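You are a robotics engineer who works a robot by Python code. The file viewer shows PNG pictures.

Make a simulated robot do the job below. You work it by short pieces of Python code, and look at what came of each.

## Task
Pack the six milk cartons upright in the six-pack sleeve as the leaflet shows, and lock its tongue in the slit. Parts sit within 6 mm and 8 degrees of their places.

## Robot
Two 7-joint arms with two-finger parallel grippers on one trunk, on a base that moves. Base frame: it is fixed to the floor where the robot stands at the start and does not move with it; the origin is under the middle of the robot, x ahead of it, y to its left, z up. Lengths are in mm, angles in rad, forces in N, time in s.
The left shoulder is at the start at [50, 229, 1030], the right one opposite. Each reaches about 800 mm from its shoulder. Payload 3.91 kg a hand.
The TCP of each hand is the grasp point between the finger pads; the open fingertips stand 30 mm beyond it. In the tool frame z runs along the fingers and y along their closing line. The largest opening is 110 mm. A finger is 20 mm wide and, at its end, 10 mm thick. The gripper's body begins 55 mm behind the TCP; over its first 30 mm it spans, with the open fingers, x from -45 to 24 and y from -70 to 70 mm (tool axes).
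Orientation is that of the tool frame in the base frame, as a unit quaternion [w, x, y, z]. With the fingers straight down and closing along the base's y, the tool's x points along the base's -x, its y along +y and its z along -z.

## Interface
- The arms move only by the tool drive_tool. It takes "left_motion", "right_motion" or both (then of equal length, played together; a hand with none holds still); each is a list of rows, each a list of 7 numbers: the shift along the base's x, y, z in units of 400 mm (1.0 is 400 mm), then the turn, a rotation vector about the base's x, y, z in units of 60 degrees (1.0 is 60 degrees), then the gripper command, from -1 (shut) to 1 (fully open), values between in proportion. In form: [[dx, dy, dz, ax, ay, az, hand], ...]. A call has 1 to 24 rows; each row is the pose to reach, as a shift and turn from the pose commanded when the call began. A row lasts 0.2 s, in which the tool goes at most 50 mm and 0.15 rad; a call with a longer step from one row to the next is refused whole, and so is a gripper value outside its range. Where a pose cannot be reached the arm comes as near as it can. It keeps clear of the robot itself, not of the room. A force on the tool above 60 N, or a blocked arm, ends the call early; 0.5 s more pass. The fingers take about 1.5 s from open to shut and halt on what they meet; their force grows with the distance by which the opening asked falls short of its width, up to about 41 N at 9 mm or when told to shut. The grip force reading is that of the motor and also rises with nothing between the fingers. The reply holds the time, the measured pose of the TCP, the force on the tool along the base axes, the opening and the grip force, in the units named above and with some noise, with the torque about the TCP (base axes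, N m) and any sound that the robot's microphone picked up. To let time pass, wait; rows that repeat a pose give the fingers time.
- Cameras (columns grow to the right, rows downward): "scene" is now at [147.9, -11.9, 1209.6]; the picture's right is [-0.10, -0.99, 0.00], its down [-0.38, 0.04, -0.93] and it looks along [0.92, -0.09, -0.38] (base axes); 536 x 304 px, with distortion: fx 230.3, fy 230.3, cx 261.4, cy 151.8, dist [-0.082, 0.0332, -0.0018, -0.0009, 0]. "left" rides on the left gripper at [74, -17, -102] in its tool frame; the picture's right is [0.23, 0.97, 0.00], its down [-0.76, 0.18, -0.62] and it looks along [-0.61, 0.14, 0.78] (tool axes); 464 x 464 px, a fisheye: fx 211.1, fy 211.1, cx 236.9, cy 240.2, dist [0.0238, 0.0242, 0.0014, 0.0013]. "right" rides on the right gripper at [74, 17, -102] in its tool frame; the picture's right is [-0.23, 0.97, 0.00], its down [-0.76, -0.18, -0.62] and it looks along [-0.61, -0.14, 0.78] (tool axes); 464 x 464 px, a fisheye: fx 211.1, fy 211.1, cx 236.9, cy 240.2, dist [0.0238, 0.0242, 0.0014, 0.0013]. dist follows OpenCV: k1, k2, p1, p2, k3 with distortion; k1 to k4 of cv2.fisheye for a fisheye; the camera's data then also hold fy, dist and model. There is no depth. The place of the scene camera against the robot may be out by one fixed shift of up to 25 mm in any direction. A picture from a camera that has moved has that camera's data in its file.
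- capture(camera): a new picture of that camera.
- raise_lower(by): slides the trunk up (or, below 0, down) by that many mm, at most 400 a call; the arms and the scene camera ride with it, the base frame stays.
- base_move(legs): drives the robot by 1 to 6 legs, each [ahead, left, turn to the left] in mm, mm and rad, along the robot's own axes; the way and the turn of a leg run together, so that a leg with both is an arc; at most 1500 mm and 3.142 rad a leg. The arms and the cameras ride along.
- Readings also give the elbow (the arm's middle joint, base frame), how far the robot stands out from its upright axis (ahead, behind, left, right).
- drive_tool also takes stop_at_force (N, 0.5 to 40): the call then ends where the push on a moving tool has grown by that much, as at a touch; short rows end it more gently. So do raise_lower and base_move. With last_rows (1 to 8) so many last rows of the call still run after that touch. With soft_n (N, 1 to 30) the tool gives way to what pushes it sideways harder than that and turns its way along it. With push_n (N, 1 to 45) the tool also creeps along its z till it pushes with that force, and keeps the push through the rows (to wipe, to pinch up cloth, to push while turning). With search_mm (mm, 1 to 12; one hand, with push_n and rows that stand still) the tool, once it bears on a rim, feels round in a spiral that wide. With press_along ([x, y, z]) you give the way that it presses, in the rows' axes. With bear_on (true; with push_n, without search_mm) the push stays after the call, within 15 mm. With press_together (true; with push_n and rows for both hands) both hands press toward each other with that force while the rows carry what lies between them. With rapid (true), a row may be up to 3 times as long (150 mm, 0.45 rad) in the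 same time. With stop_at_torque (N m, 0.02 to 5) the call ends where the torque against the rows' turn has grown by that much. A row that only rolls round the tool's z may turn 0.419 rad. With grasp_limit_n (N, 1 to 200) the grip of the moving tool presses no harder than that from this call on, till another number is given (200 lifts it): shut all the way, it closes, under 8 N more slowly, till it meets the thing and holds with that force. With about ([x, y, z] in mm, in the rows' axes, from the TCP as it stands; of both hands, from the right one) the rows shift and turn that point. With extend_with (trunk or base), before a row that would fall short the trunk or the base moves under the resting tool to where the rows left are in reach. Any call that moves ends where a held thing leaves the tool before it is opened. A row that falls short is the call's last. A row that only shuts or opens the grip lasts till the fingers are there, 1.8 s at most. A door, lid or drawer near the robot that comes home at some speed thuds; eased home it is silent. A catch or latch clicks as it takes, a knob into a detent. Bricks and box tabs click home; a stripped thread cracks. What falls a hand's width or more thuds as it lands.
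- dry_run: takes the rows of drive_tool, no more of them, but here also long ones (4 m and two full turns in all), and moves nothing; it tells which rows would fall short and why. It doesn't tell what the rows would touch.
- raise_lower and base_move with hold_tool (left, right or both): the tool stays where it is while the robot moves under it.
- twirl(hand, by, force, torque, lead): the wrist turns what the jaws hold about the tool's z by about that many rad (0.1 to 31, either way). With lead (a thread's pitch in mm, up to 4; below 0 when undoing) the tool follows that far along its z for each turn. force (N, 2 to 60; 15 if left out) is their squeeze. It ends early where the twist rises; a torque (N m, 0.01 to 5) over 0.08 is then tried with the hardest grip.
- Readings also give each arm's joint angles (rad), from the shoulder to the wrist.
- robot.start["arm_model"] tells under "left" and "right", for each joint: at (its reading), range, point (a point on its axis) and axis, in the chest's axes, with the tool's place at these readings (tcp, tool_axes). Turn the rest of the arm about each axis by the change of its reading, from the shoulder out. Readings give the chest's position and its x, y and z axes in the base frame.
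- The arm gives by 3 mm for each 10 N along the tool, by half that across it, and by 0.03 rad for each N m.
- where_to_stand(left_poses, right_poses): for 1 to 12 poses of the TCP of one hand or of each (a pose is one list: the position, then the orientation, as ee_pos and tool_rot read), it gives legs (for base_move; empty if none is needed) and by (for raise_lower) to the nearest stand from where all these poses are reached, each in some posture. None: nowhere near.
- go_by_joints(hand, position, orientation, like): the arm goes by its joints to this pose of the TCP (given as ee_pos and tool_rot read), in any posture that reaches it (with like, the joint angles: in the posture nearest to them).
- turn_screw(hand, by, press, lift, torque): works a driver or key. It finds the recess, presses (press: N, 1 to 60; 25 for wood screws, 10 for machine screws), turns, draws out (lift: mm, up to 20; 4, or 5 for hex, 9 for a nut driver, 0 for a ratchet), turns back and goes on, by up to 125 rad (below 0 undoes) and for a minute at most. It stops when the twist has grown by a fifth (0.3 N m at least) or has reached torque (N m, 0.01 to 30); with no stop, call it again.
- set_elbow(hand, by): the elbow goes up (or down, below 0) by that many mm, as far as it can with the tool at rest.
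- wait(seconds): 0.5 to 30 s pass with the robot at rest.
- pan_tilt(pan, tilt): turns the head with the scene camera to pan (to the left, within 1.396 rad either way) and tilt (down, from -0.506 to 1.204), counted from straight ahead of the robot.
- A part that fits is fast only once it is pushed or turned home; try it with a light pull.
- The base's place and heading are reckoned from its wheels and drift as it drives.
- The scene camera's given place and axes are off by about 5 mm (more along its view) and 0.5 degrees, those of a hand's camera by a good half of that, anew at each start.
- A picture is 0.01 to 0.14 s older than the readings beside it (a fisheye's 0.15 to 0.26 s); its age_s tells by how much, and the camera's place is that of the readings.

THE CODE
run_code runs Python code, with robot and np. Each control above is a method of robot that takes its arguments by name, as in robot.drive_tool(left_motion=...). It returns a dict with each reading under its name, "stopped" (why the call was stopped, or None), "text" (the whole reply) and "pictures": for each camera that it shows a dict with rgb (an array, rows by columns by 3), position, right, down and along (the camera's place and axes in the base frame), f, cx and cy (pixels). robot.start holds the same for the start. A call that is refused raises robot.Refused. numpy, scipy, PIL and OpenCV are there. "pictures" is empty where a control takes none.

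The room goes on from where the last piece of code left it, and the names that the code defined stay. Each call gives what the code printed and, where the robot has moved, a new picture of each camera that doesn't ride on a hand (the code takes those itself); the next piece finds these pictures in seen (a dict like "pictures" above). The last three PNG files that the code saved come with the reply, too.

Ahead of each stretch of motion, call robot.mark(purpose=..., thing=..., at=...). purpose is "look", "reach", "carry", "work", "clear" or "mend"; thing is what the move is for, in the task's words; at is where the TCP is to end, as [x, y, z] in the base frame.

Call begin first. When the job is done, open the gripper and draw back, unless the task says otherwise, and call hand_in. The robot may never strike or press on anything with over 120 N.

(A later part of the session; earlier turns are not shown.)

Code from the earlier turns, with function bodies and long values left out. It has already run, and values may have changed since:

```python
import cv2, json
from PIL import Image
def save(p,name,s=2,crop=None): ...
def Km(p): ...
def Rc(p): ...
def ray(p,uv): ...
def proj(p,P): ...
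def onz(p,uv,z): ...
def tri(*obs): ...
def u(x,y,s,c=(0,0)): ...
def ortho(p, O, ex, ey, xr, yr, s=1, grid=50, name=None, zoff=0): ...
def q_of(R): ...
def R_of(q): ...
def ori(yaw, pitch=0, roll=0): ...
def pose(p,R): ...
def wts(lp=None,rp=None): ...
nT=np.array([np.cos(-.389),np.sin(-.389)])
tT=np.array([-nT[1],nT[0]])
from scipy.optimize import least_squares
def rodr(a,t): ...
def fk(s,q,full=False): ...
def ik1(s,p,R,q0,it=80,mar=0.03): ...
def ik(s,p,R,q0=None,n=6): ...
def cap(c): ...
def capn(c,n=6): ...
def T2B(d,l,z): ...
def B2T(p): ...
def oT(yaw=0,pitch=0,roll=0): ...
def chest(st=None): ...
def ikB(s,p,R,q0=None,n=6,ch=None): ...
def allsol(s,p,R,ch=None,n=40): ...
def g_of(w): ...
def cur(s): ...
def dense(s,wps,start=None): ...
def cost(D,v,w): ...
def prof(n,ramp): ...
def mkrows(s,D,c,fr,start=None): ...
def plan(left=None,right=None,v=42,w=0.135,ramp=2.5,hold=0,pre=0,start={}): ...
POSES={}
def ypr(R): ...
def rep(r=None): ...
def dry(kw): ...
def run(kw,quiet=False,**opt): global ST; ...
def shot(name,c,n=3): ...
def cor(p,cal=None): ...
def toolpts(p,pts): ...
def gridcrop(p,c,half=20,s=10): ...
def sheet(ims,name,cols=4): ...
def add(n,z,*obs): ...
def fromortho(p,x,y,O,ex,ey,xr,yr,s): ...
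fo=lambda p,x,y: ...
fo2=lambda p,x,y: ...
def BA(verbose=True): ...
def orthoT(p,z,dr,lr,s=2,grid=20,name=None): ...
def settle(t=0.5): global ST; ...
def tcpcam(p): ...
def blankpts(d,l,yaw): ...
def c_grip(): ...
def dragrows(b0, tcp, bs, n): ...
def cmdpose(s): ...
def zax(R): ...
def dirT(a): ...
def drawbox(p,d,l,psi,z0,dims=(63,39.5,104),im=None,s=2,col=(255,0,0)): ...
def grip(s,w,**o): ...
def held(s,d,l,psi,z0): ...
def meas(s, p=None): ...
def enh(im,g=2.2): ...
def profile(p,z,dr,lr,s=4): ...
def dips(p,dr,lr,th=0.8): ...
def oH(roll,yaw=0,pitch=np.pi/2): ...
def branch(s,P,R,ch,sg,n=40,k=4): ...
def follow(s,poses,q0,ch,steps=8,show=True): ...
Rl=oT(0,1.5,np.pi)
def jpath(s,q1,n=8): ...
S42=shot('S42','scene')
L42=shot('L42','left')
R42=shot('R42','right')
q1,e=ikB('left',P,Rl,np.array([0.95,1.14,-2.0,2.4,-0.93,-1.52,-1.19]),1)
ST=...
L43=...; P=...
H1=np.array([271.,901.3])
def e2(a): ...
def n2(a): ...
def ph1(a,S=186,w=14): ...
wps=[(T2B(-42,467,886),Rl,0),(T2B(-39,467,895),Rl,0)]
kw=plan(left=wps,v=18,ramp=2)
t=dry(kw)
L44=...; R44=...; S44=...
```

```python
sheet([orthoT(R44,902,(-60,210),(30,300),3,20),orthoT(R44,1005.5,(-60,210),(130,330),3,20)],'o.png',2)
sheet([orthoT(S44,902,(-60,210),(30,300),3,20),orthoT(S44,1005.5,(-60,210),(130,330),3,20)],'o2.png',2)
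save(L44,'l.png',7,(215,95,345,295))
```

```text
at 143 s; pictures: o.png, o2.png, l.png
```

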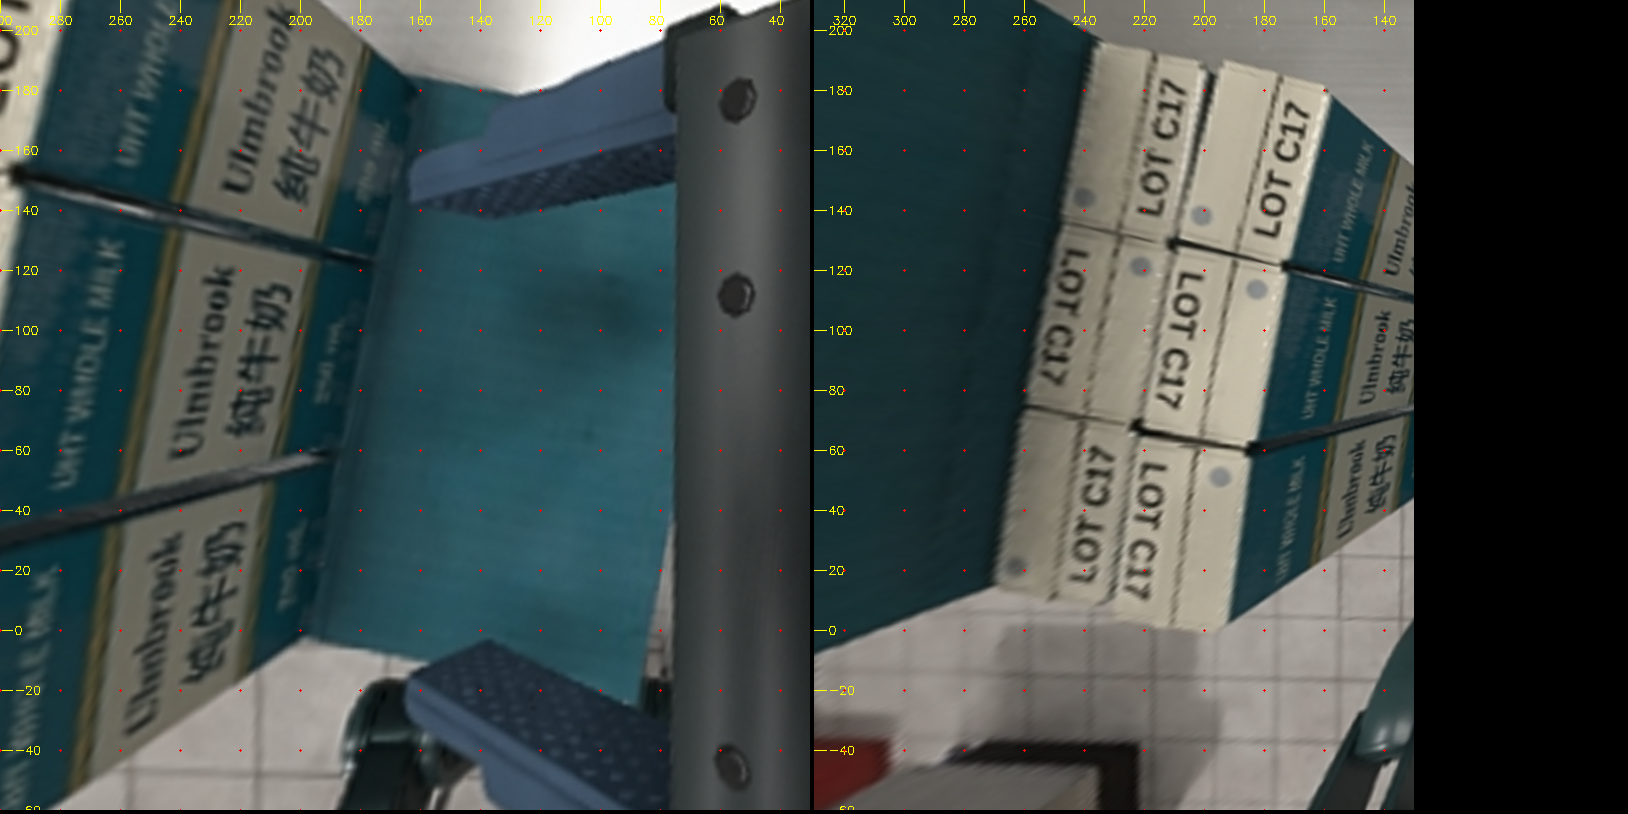

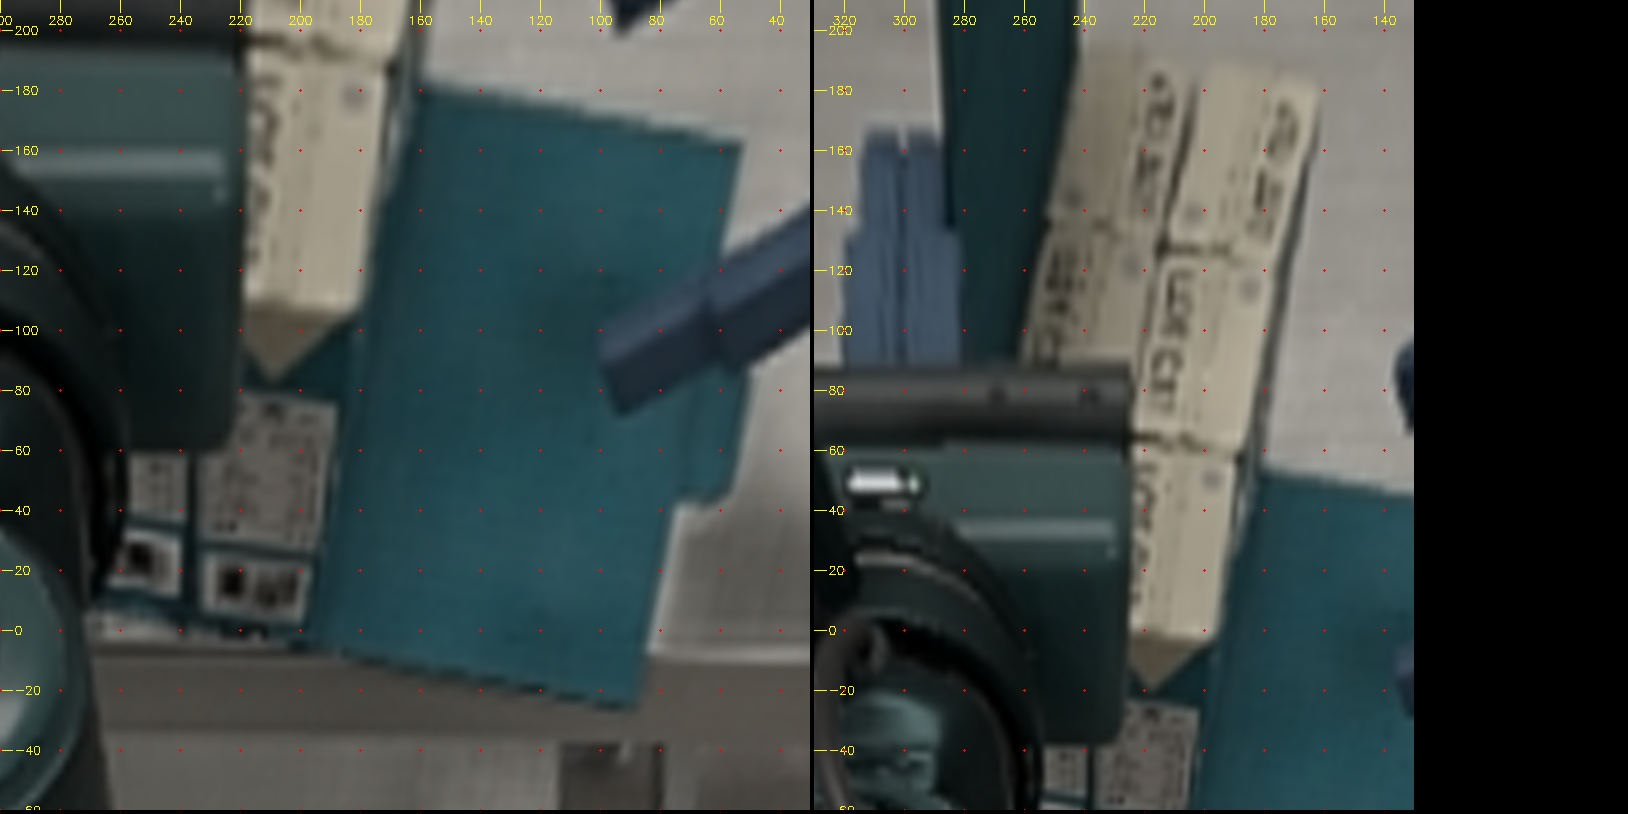

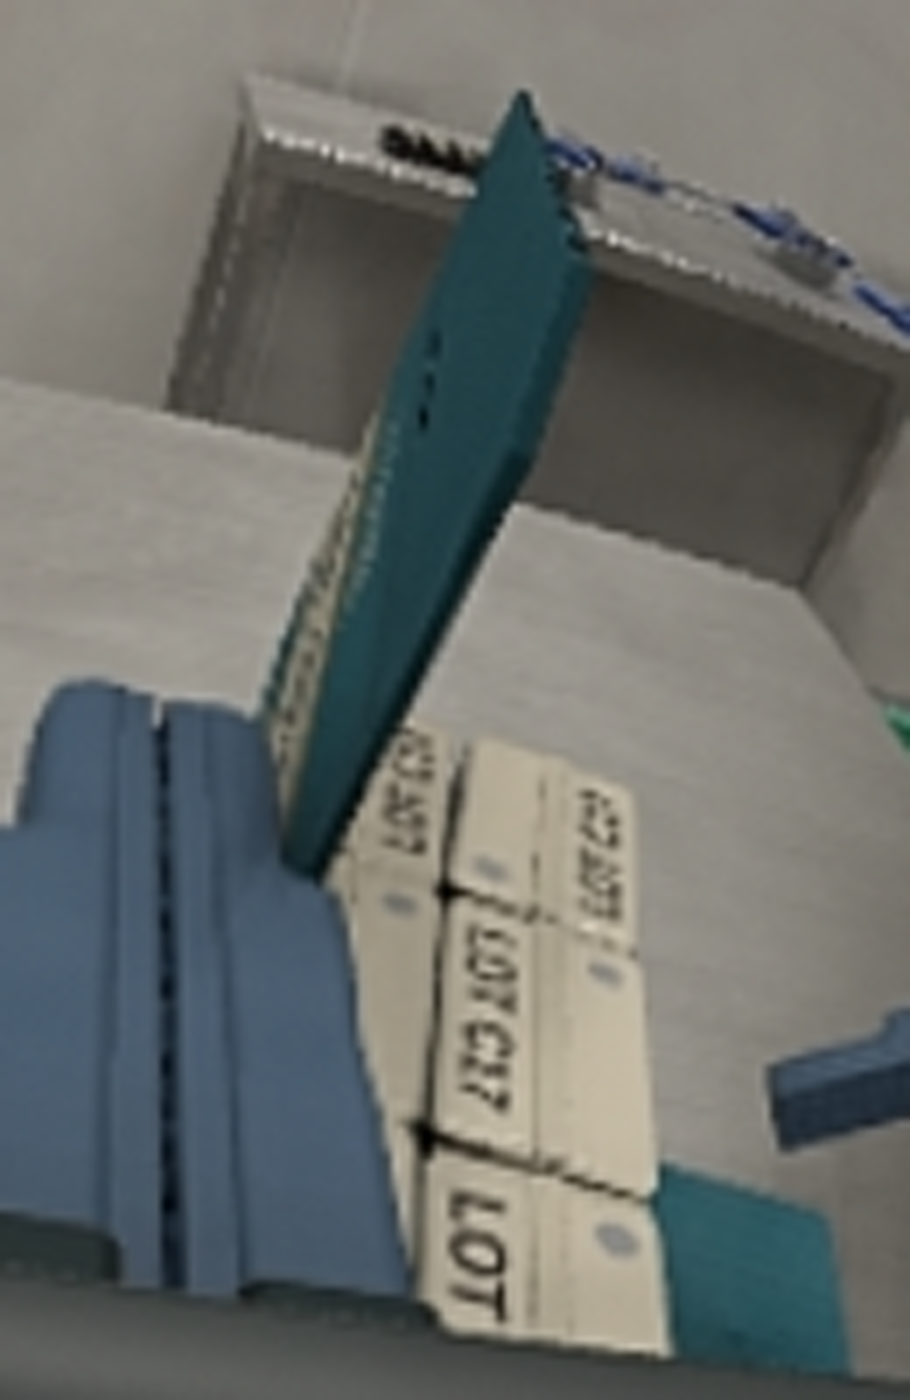

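```python
PK=dict(d=-3.5,l=192.5,yaw=-0.185,f=0,t=0,k=90,p=0,q=8,z=901.3)
W=191.5
def pk(a,b,z,m=None):
    m=m or PK; return T2B(m['d'],m['l'],m['z'])+a*dirT(m['yaw'])+b*dirT(m['yaw']+np.pi/2)+np.array([0,0,z])
def topk(P,m=None):
    m=m or PK; v=np.array(P)-T2B(m['d'],m['l'],m['z']); return np.array([v@dirT(m['yaw']),v@dirT(m['yaw']+np.pi/2),v[2]])
def nodes(m=None):
    m=m or PK; r=np.radians; ef=lambda x:np.array([-np.cos(r(x)),np.sin(r(x))]); eb=lambda x:e2(r(x)); N={}
    N['C0']=np.zeros(2); N['CT']=108*ef(m['f']); N['T1']=N['CT']+10*ef(m['f']+m['t']); N['T2']=N['CT']+18.5*ef(m['f']+m['t'])
    N['C1']=np.array([86.,0]); N['C2']=N['C1']+113.5*eb(m['k']); N['C3']=N['C2']+84.3*eb(m['k']+m['p']); e=eb(m['k']+m['p']+m['q'])
    N['S1']=N['C3']+2.7*e; N['S2']=N['C3']+6.4*e; N['F1']=N['C3']+28*e; N['F2']=N['C3']+39*e; return N
def pt(n,a,m=None): b=nodes(m)[n]; return pk(a,b[0],b[1],m)
def wire(m=None):
    L=[]
    for a in (0,W): L.append([pt(n,a,m) for n in ('CT','C0','C1','C2','C3','F1')]+[pt('F2',abs(a-11),m)])
    for n in ('CT','C0','C1','C2','C3'): L.append([pt(n,0,m),pt(n,W,m)])
    L.append([pt('F2',11,m),pt('F2',W-11,m)]); c=W/2
    L.append([pt('CT',c-24.3,m),pt('T1',c-24.3,m),pt('T2',c-17.5,m),pt('T2',c+17.5,m),pt('T1',c+24.3,m),pt('CT',c+24.3,m)])
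    L.append([pt('S1',c-26,m),pt('S2',c-26,m),pt('S2',c+26,m),pt('S1',c+26,m),pt('S1',c-26,m)]); return L
def overlay(p,s=3,crop=None,m=None,cart=True,alpha=0.6):
    c=cor(p); crop=crop or (0,0,p['rgb'].shape[1],p['rgb'].shape[0])
    im=cv2.resize(p['rgb'][crop[1]:crop[3],crop[0]:crop[2]],None,fx=s,fy=s,interpolation=cv2.INTER_CUBIC); im=(255*(im/255.)**0.75).astype(np.uint8); o=im.copy()
    Ls=[(x,(255,40,40)) for x in wire(m)]
    if cart: Ls+=[([pk(a,b,z,m) for a,b,z in x],(255,255,0)) for x in ([(1,5.5,0.7),(1,5.5,104),(W-1,5.5,104),(W-1,5.5,0.7),(1,5.5,0.7)],[(1,5.5,104),(1,84.5,104),(1,84.5,0.7)])]
    for l,col in Ls:
        for A,B in zip(l[:-1],l[1:]):
            uv=(proj(c,np.linspace(A,B,14))-crop[:2]+.5)*s-.5; cv2.polylines(o,[np.round(np.clip(uv,-3000,5000)*16).astype(np.int32)],False,col,1,cv2.LINE_AA,4)
    return cv2.addWeighted(o,alpha,im,1-alpha,0)
def fitpk(obs,free):
    def res(x):
        m=dict(PK); m.update(dict(zip(free,x))); return np.ravel([proj(cor(p),pt(n,a,m))-np.array(uv) for p,n,a,uv in obs])
    s=least_squares(res,[PK[k] for k in free],x_scale='jac'); PK.update(dict(zip(free,map(float,s.x)))); print({k:round(v,3) for k,v in PK.items()},'\nres',res(s.x).round(1))
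Image.fromarray(overlay(S44,5,(200,0,350,190))).save('s.png'); Image.fromarray(overlay(L44,5,(215,95,345,295))).save('l.png'); Image.fromarray(overlay(R44,3.5,(80,0,400,300))).save('r.png')
```

```text
at 143 s; pictures: s.png, l.png, r.png
```

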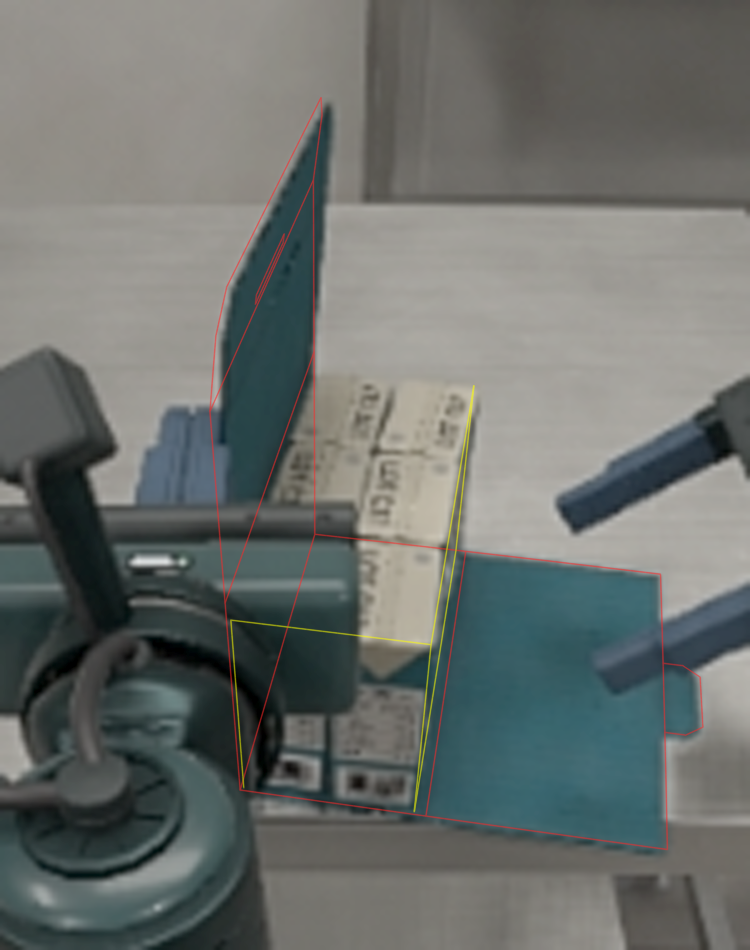

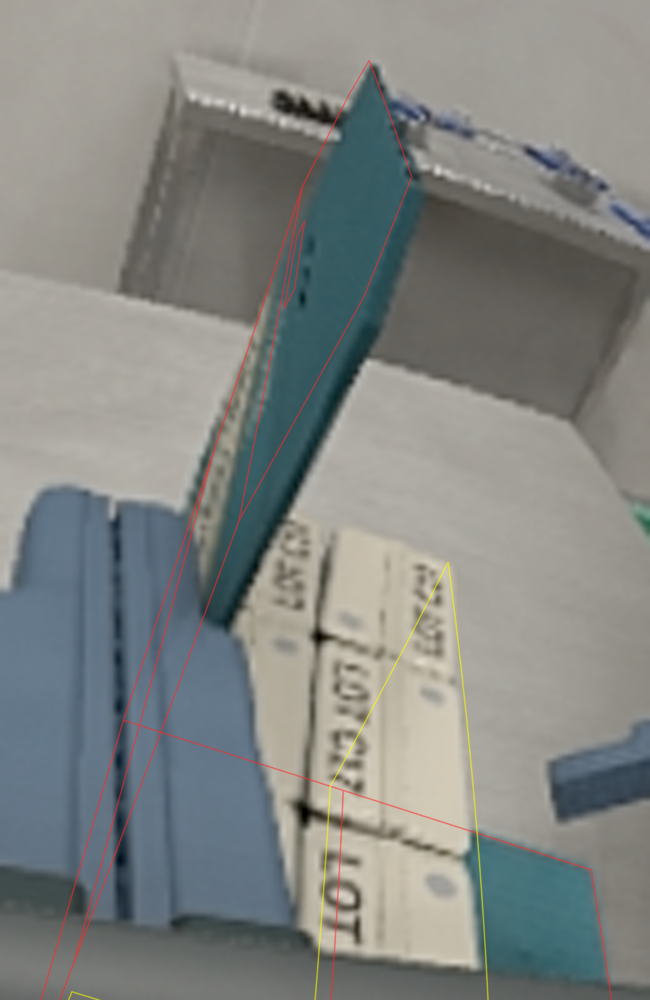

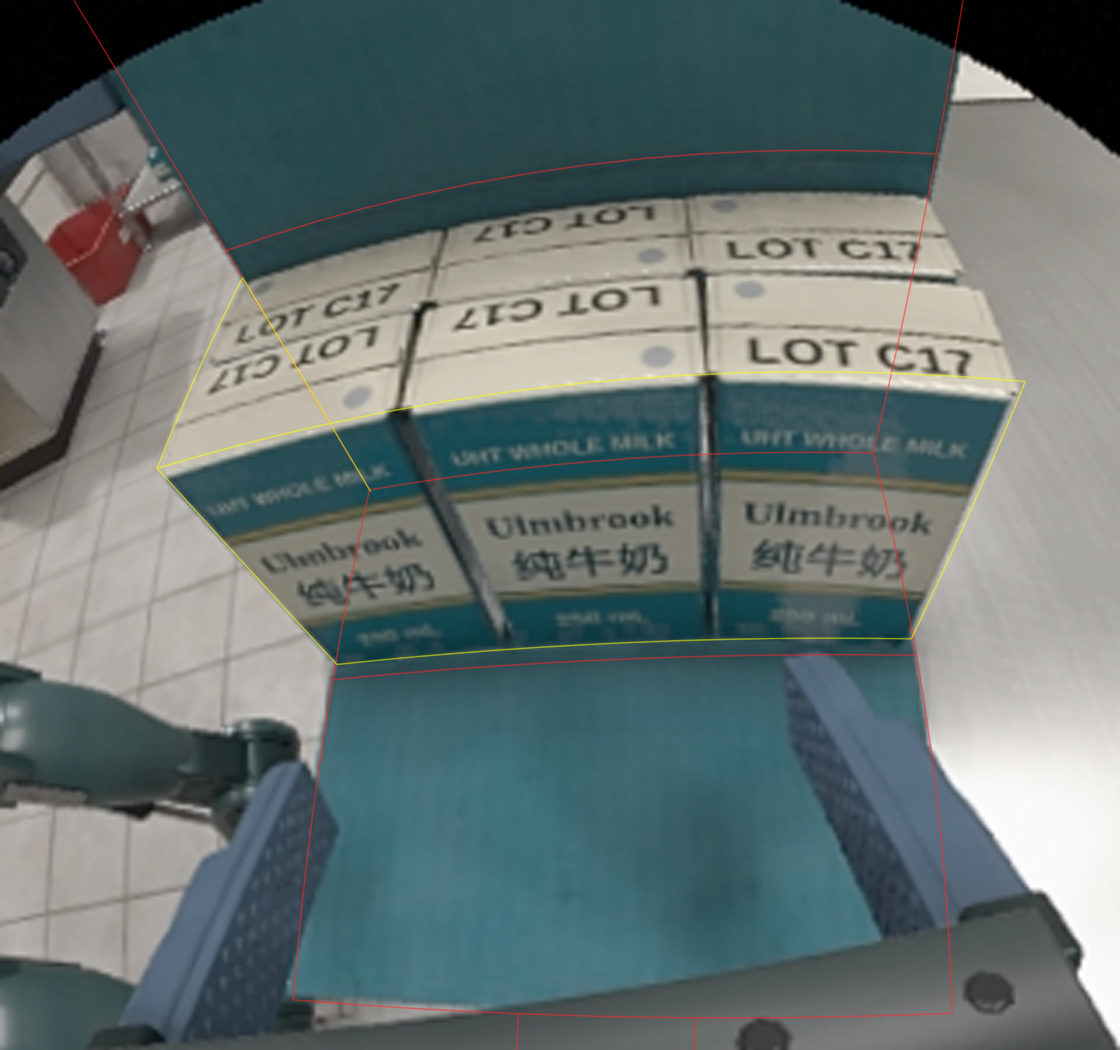

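```python
PK.update(k=90.5,p=1.5,q=5)
p,R=cmdpose('left'); bb=dirT(PK['yaw']+np.pi/2); aa=dirT(PK['yaw'])
robot.mark(purpose='reach',thing='flap of the sleeve',at=list(p+22*bb-6*aa))
run(plan(left=[(p+22*bb-6*aa,oT(-0.06,1.5,np.pi),0)],v=7,start={'left':(p,R)})); settle(1.0); print(ST['left_contact_force'],ST['left_torque'])
L45=shot('L45','left'); S45=shot('S45','scene'); R45=shot('R45','right')
Image.fromarray(overlay(S45,5,(180,0,350,190))).save('s.png'); Image.fromarray(overlay(L45,5,(200,85,345,295))).save('l.png'); Image.fromarray(overlay(R45,3,(80,0,400,300))).save('r.png')
```

```text
left T [   7.   307.8 1076.9] z [ 0.996 -0.053 -0.068] y [-0.053 -0.999  0.001] F [-0.7  0.1  0.1] w 0.1 gf 0.0 q [ 1.2   0.52 -1.6   2.3  -0.32 -1.72 -1.61] elb [-138.  615. 1086.]
right T [ 72.4  97.9 984.4] z [ 0.003  0.818 -0.576] y [ 1.    -0.004 -0.   ] F [-0.   0.9  1.4] w 99.5 gf 0.1 q [ 1.51  0.85 -1.76  1.43 -0.59  0.96 -1.43] elb [-183. -201. 1168.]
>> left joints allow a turn about the tool's z of: [2.618, -3.84]
t 144.7 chest [73.9, 238.9, 1183.4]
[-0.5, 0.6, 1.0] [-0.01, 0.0, -0.01]
at 146 s; pictures: scene, s.png, l.png, r.png
```

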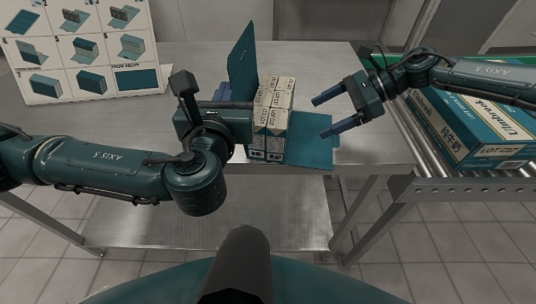

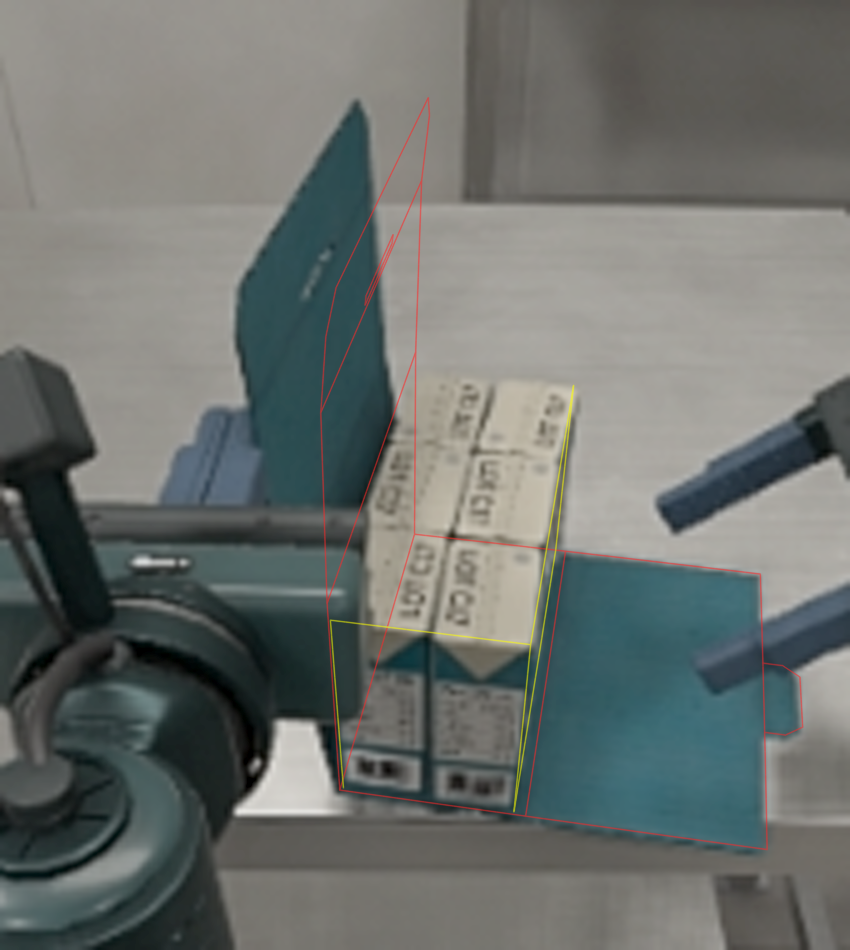

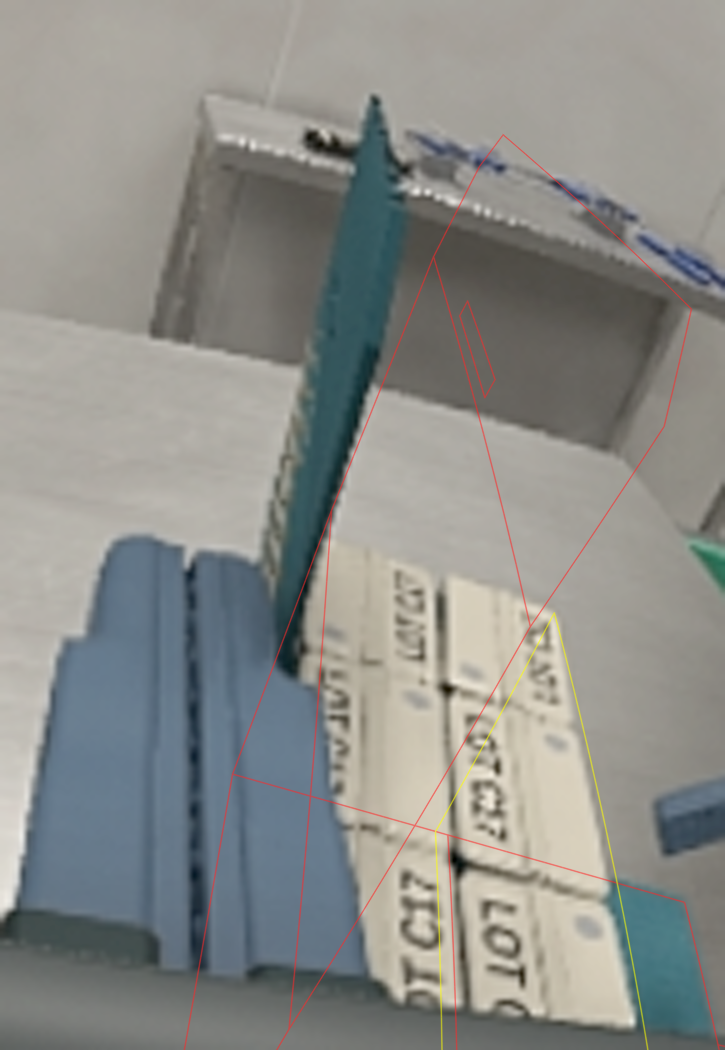

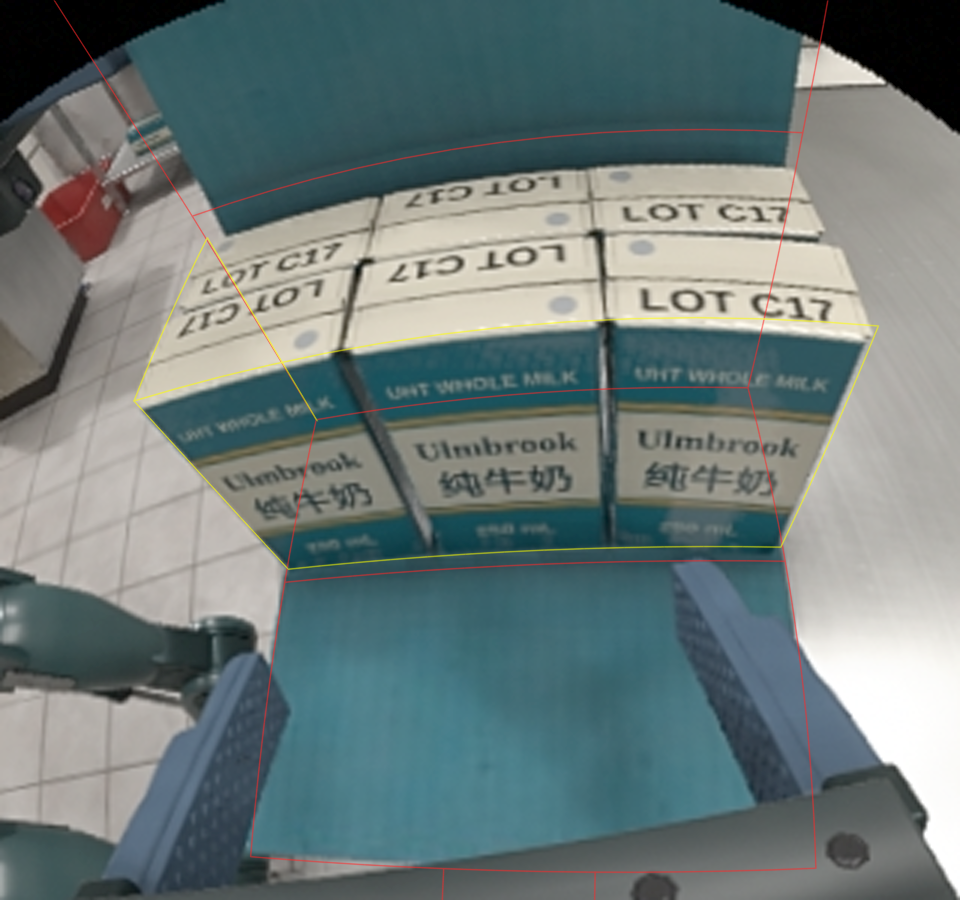

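```python
def fT(F): F=np.array(F); return np.r_[F[:2]@nT,F[:2]@tT,F[2]].round(2)
for i in range(2):
    settle(2.0); print('L',fT(ST['left_contact_force']),fT(ST['left_torque']),'R',fT(ST['right_contact_force']),fT(ST['right_torque']))
print([l for l in ST['text'].split('\n') if 'mean' in l or 'force' in l])
L46=shot('L46','left',6); S46=shot('S46','scene',6)
sheet([gridcrop(L46,(255,212),22,16),gridcrop(L44,(255,212),22,16)],'g.png',2)
fitpk([(S46,'F2',W-11,u(358,100,5,(180,0))),(S46,'F2',11,u(240,290,5,(180,0))),(S46,'F1',0,u(235,332,5,(180,0))),(L46,'F2',W-11,u(375,96,5,(200,85))),(L46,'F2',11,u(404,190,5,(200,85))),(L46,'F1',0,u(372,350,5,(200,85))),(S46,'S1',W/2+26,u(326,255,5,(180,0))),(S46,'S1',W/2-26,u(303,302,5,(180,0)))],['k','p','q'])
```

```text
L [-0.69  0.9  -0.1 ] [-0.    0.01  0.  ] R [-0.22 -0.52  1.9 ] [0.01 0.02 0.  ]
L [-0.5 -0.1 -0.7] [ 0.03  0.03 -0.04] R [ 0.07  0.35 -0.3 ] [ 0.01 -0.02 -0.01]
['left_contact_force: [-0.5, 0.1, -0.7]', 'left_mean force: [-0.02, 0.35, -0.12]', 'left_finger_force: 0.1', 'right_contact_force: [0.2, 0.3, -0.3]', 'right_mean force: [0.16, -0.04, 0.0]', 'right_finger_force: 0.1']
{'d': -3.5, 'l': 192.5, 'yaw': -0.185, 'f': 0, 't': 0, 'k': 80.581, 'p': 7.462, 'q': -2.726, 'z': 901.3} 
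res [-1.7 -0.8 -1.2 -1.3 -0.8  0.1 -0.1  0.2 -0.6  4.4  1.4 -2.7  0.6 -2.6 -1.1  0.2]
at 150 s; pictures: scene, g.png
```

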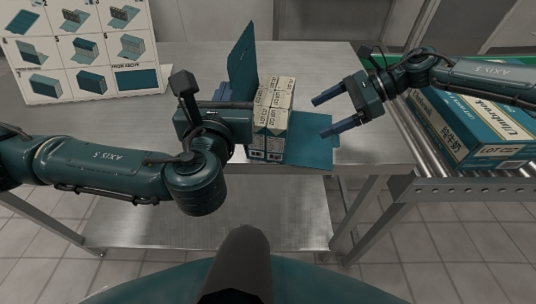

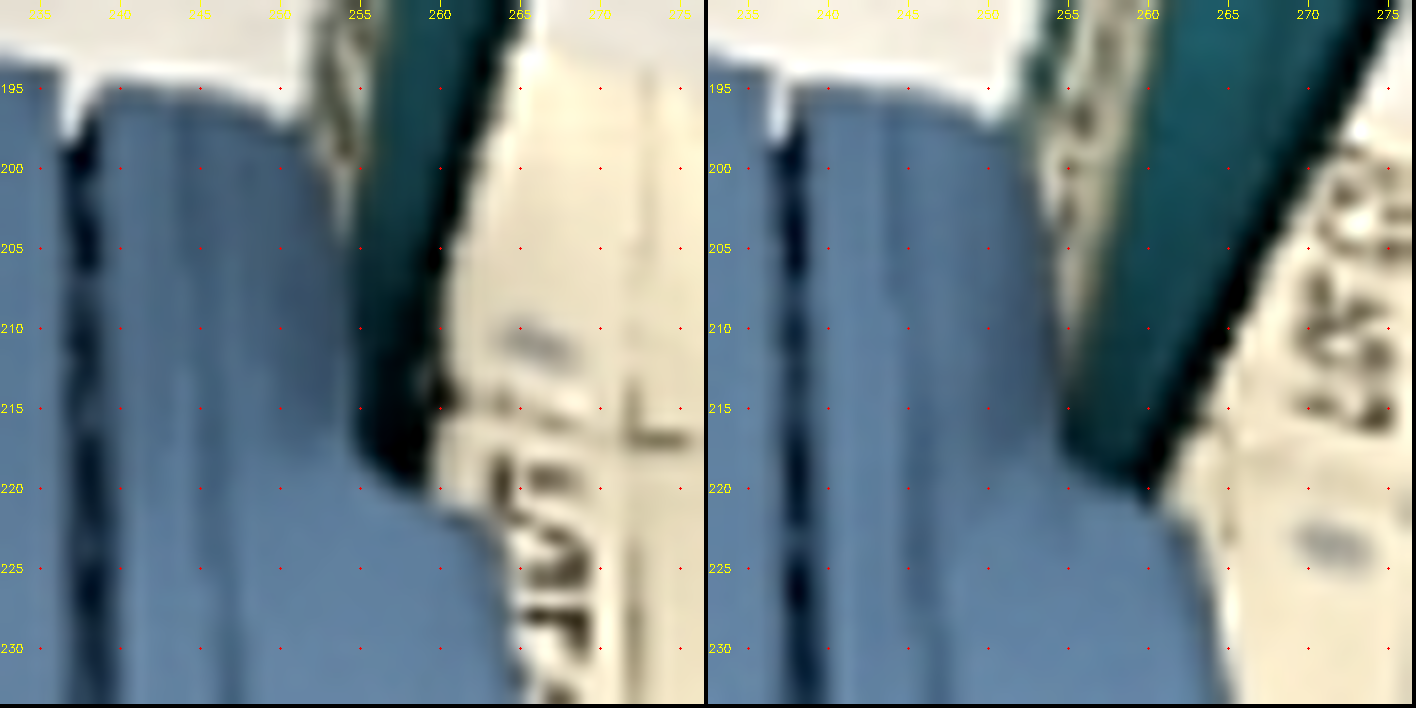

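```python
for nm,p in (('free',L43),('upright',L44),('eased',L45),('eased2',L46)): print(nm,fT(p['st']['left_mean force']),fT(p['st']['left_torque']),fT(p['st']['right_mean force']))
print(B2T(meas('left',L46)[0]),B2T(L44['position']),B2T(L46['position']))
fitpk([(S46,'F2',W-11,u(358,100,5,(180,0))),(S46,'F2',11,u(240,290,5,(180,0))),(L46,'F2',W-11,u(375,96,5,(200,85))),(L46,'F2',11,u(404,190,5,(200,85))),(R45,'C2',W,u(790,112,3,(80,0))),(R45,'C2',0,u(212,210,3,(80,0))),(S46,'S1',W/2+26,u(326,255,5,(180,0))),(S46,'S1',W/2-26,u(303,302,5,(180,0)))],['k','p','q'])
Image.fromarray(overlay(S46,6,(190,10,310,170))).save('s.png'); Image.fromarray(overlay(L46,6,(220,90,320,240))).save('l.png'); Image.fromarray(overlay(R45,4,(90,0,380,120))).save('r.png')
```

```text
free [0.17 0.14 0.  ] [ 0.02 -0.01  0.  ] [-0.17  0.25  0.23]
upright [-2.44  2.09 -2.3 ] [ 0.02 -0.02  0.  ] [-0.05 -0.01  0.03]
eased [-0.28  0.7  -0.13] [-0.01 -0.   -0.01] [-0.21  0.   -0.05]
eased2 [-0.15  0.32 -0.12] [ 0.03  0.03 -0.04] [0.16 0.02 0.  ]
[   7.209  309.171 1077.288] [ -89.39   303.519 1157.3  ] [ -88.535  331.753 1158.   ]
{'d': -3.5, 'l': 192.5, 'yaw': -0.185, 'f': 0, 't': 0, 'k': 84.172, 'p': -0.441, 'q': 0.704, 'z': 901.3} 
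res [-1.7 -1.  -1.1 -1.6  0.1 -0.1 -0.1  3.7  0.2  1.6 -3.  -3.9  0.9 -2.8 -0.8 -0.1]
at 150 s; pictures: s.png, l.png, r.png
```

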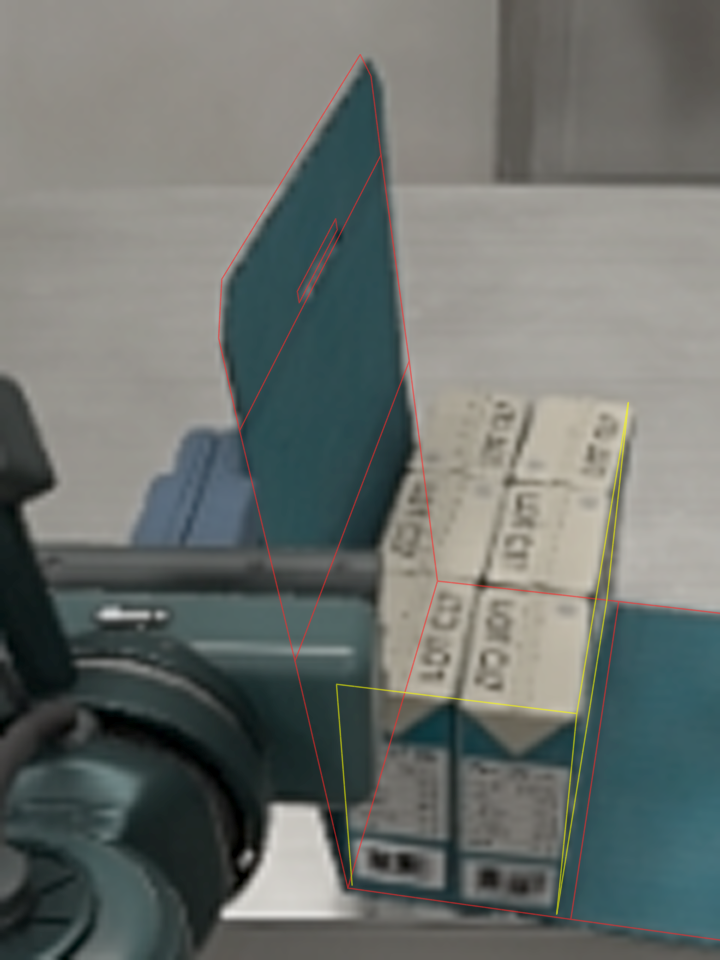

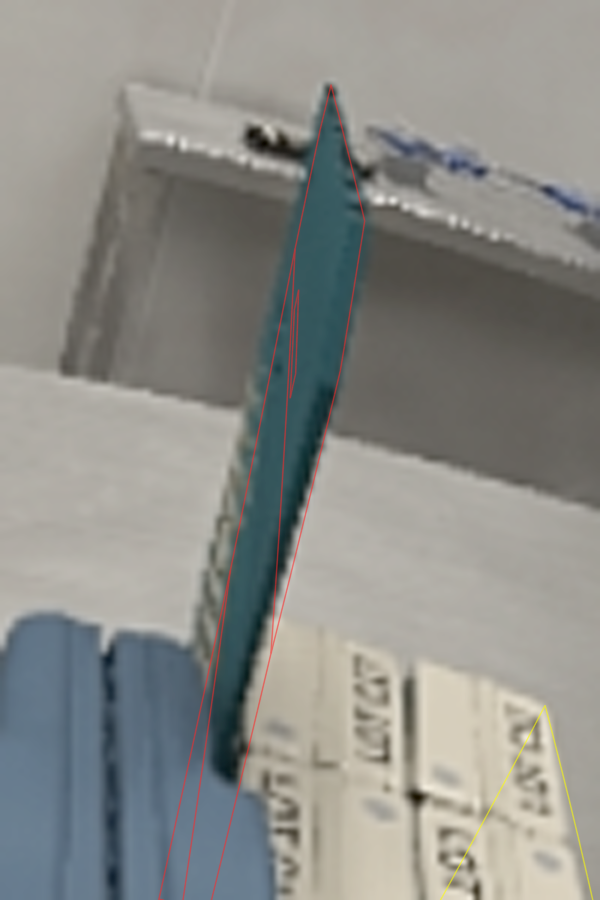

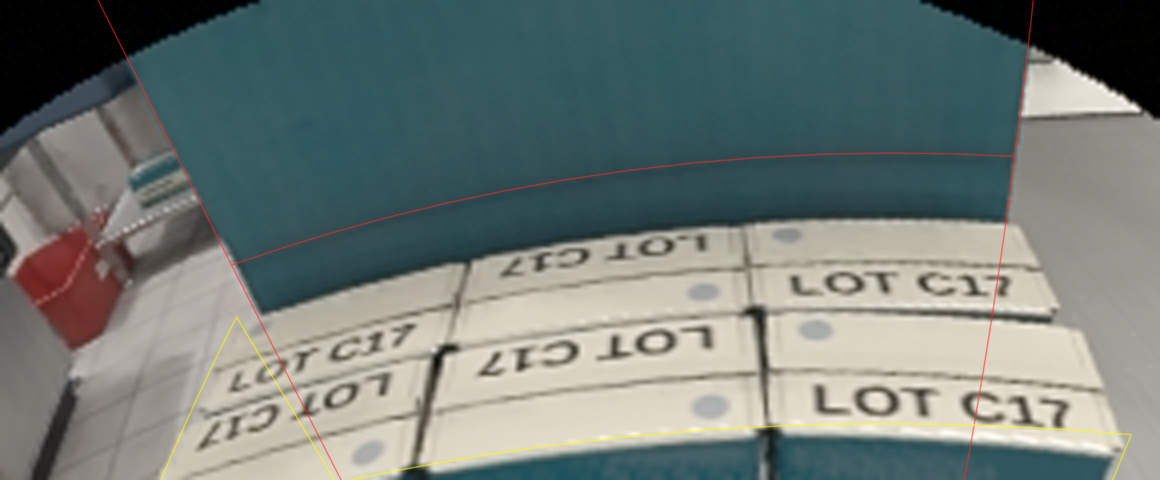

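```python
S=shot('S50','scene'); L=shot('L50','left'); Rr=shot('R50','right')
Image.fromarray(overlay(S,3)).save('a.png'); Image.fromarray(overlay(L,2)).save('b.png'); Image.fromarray(overlay(Rr,2)).save('c.png')
rep()
```

```text
left T [   7.1  307.8 1076.9] z [ 0.996 -0.053 -0.071] y [-0.053 -0.999  0.001] F [-0.5 -0.1 -0.7] w 0.1 gf 0.1 q [ 1.2   0.52 -1.6   2.3  -0.32 -1.72 -1.61] elb [-138.  615. 1086.]
right T [ 72.5  97.9 984.4] z [ 0.003  0.818 -0.576] y [ 1.    -0.004 -0.   ] F [ 0.1  0.4 -0.3] w 99.5 gf 0.1 q [ 1.51  0.85 -1.76  1.43 -0.59  0.96 -1.43] elb [-183. -201. 1168.]
t 149.7 chest [73.9, 238.9, 1183.4]
at 150 s; pictures: a.png, b.png, c.png
```

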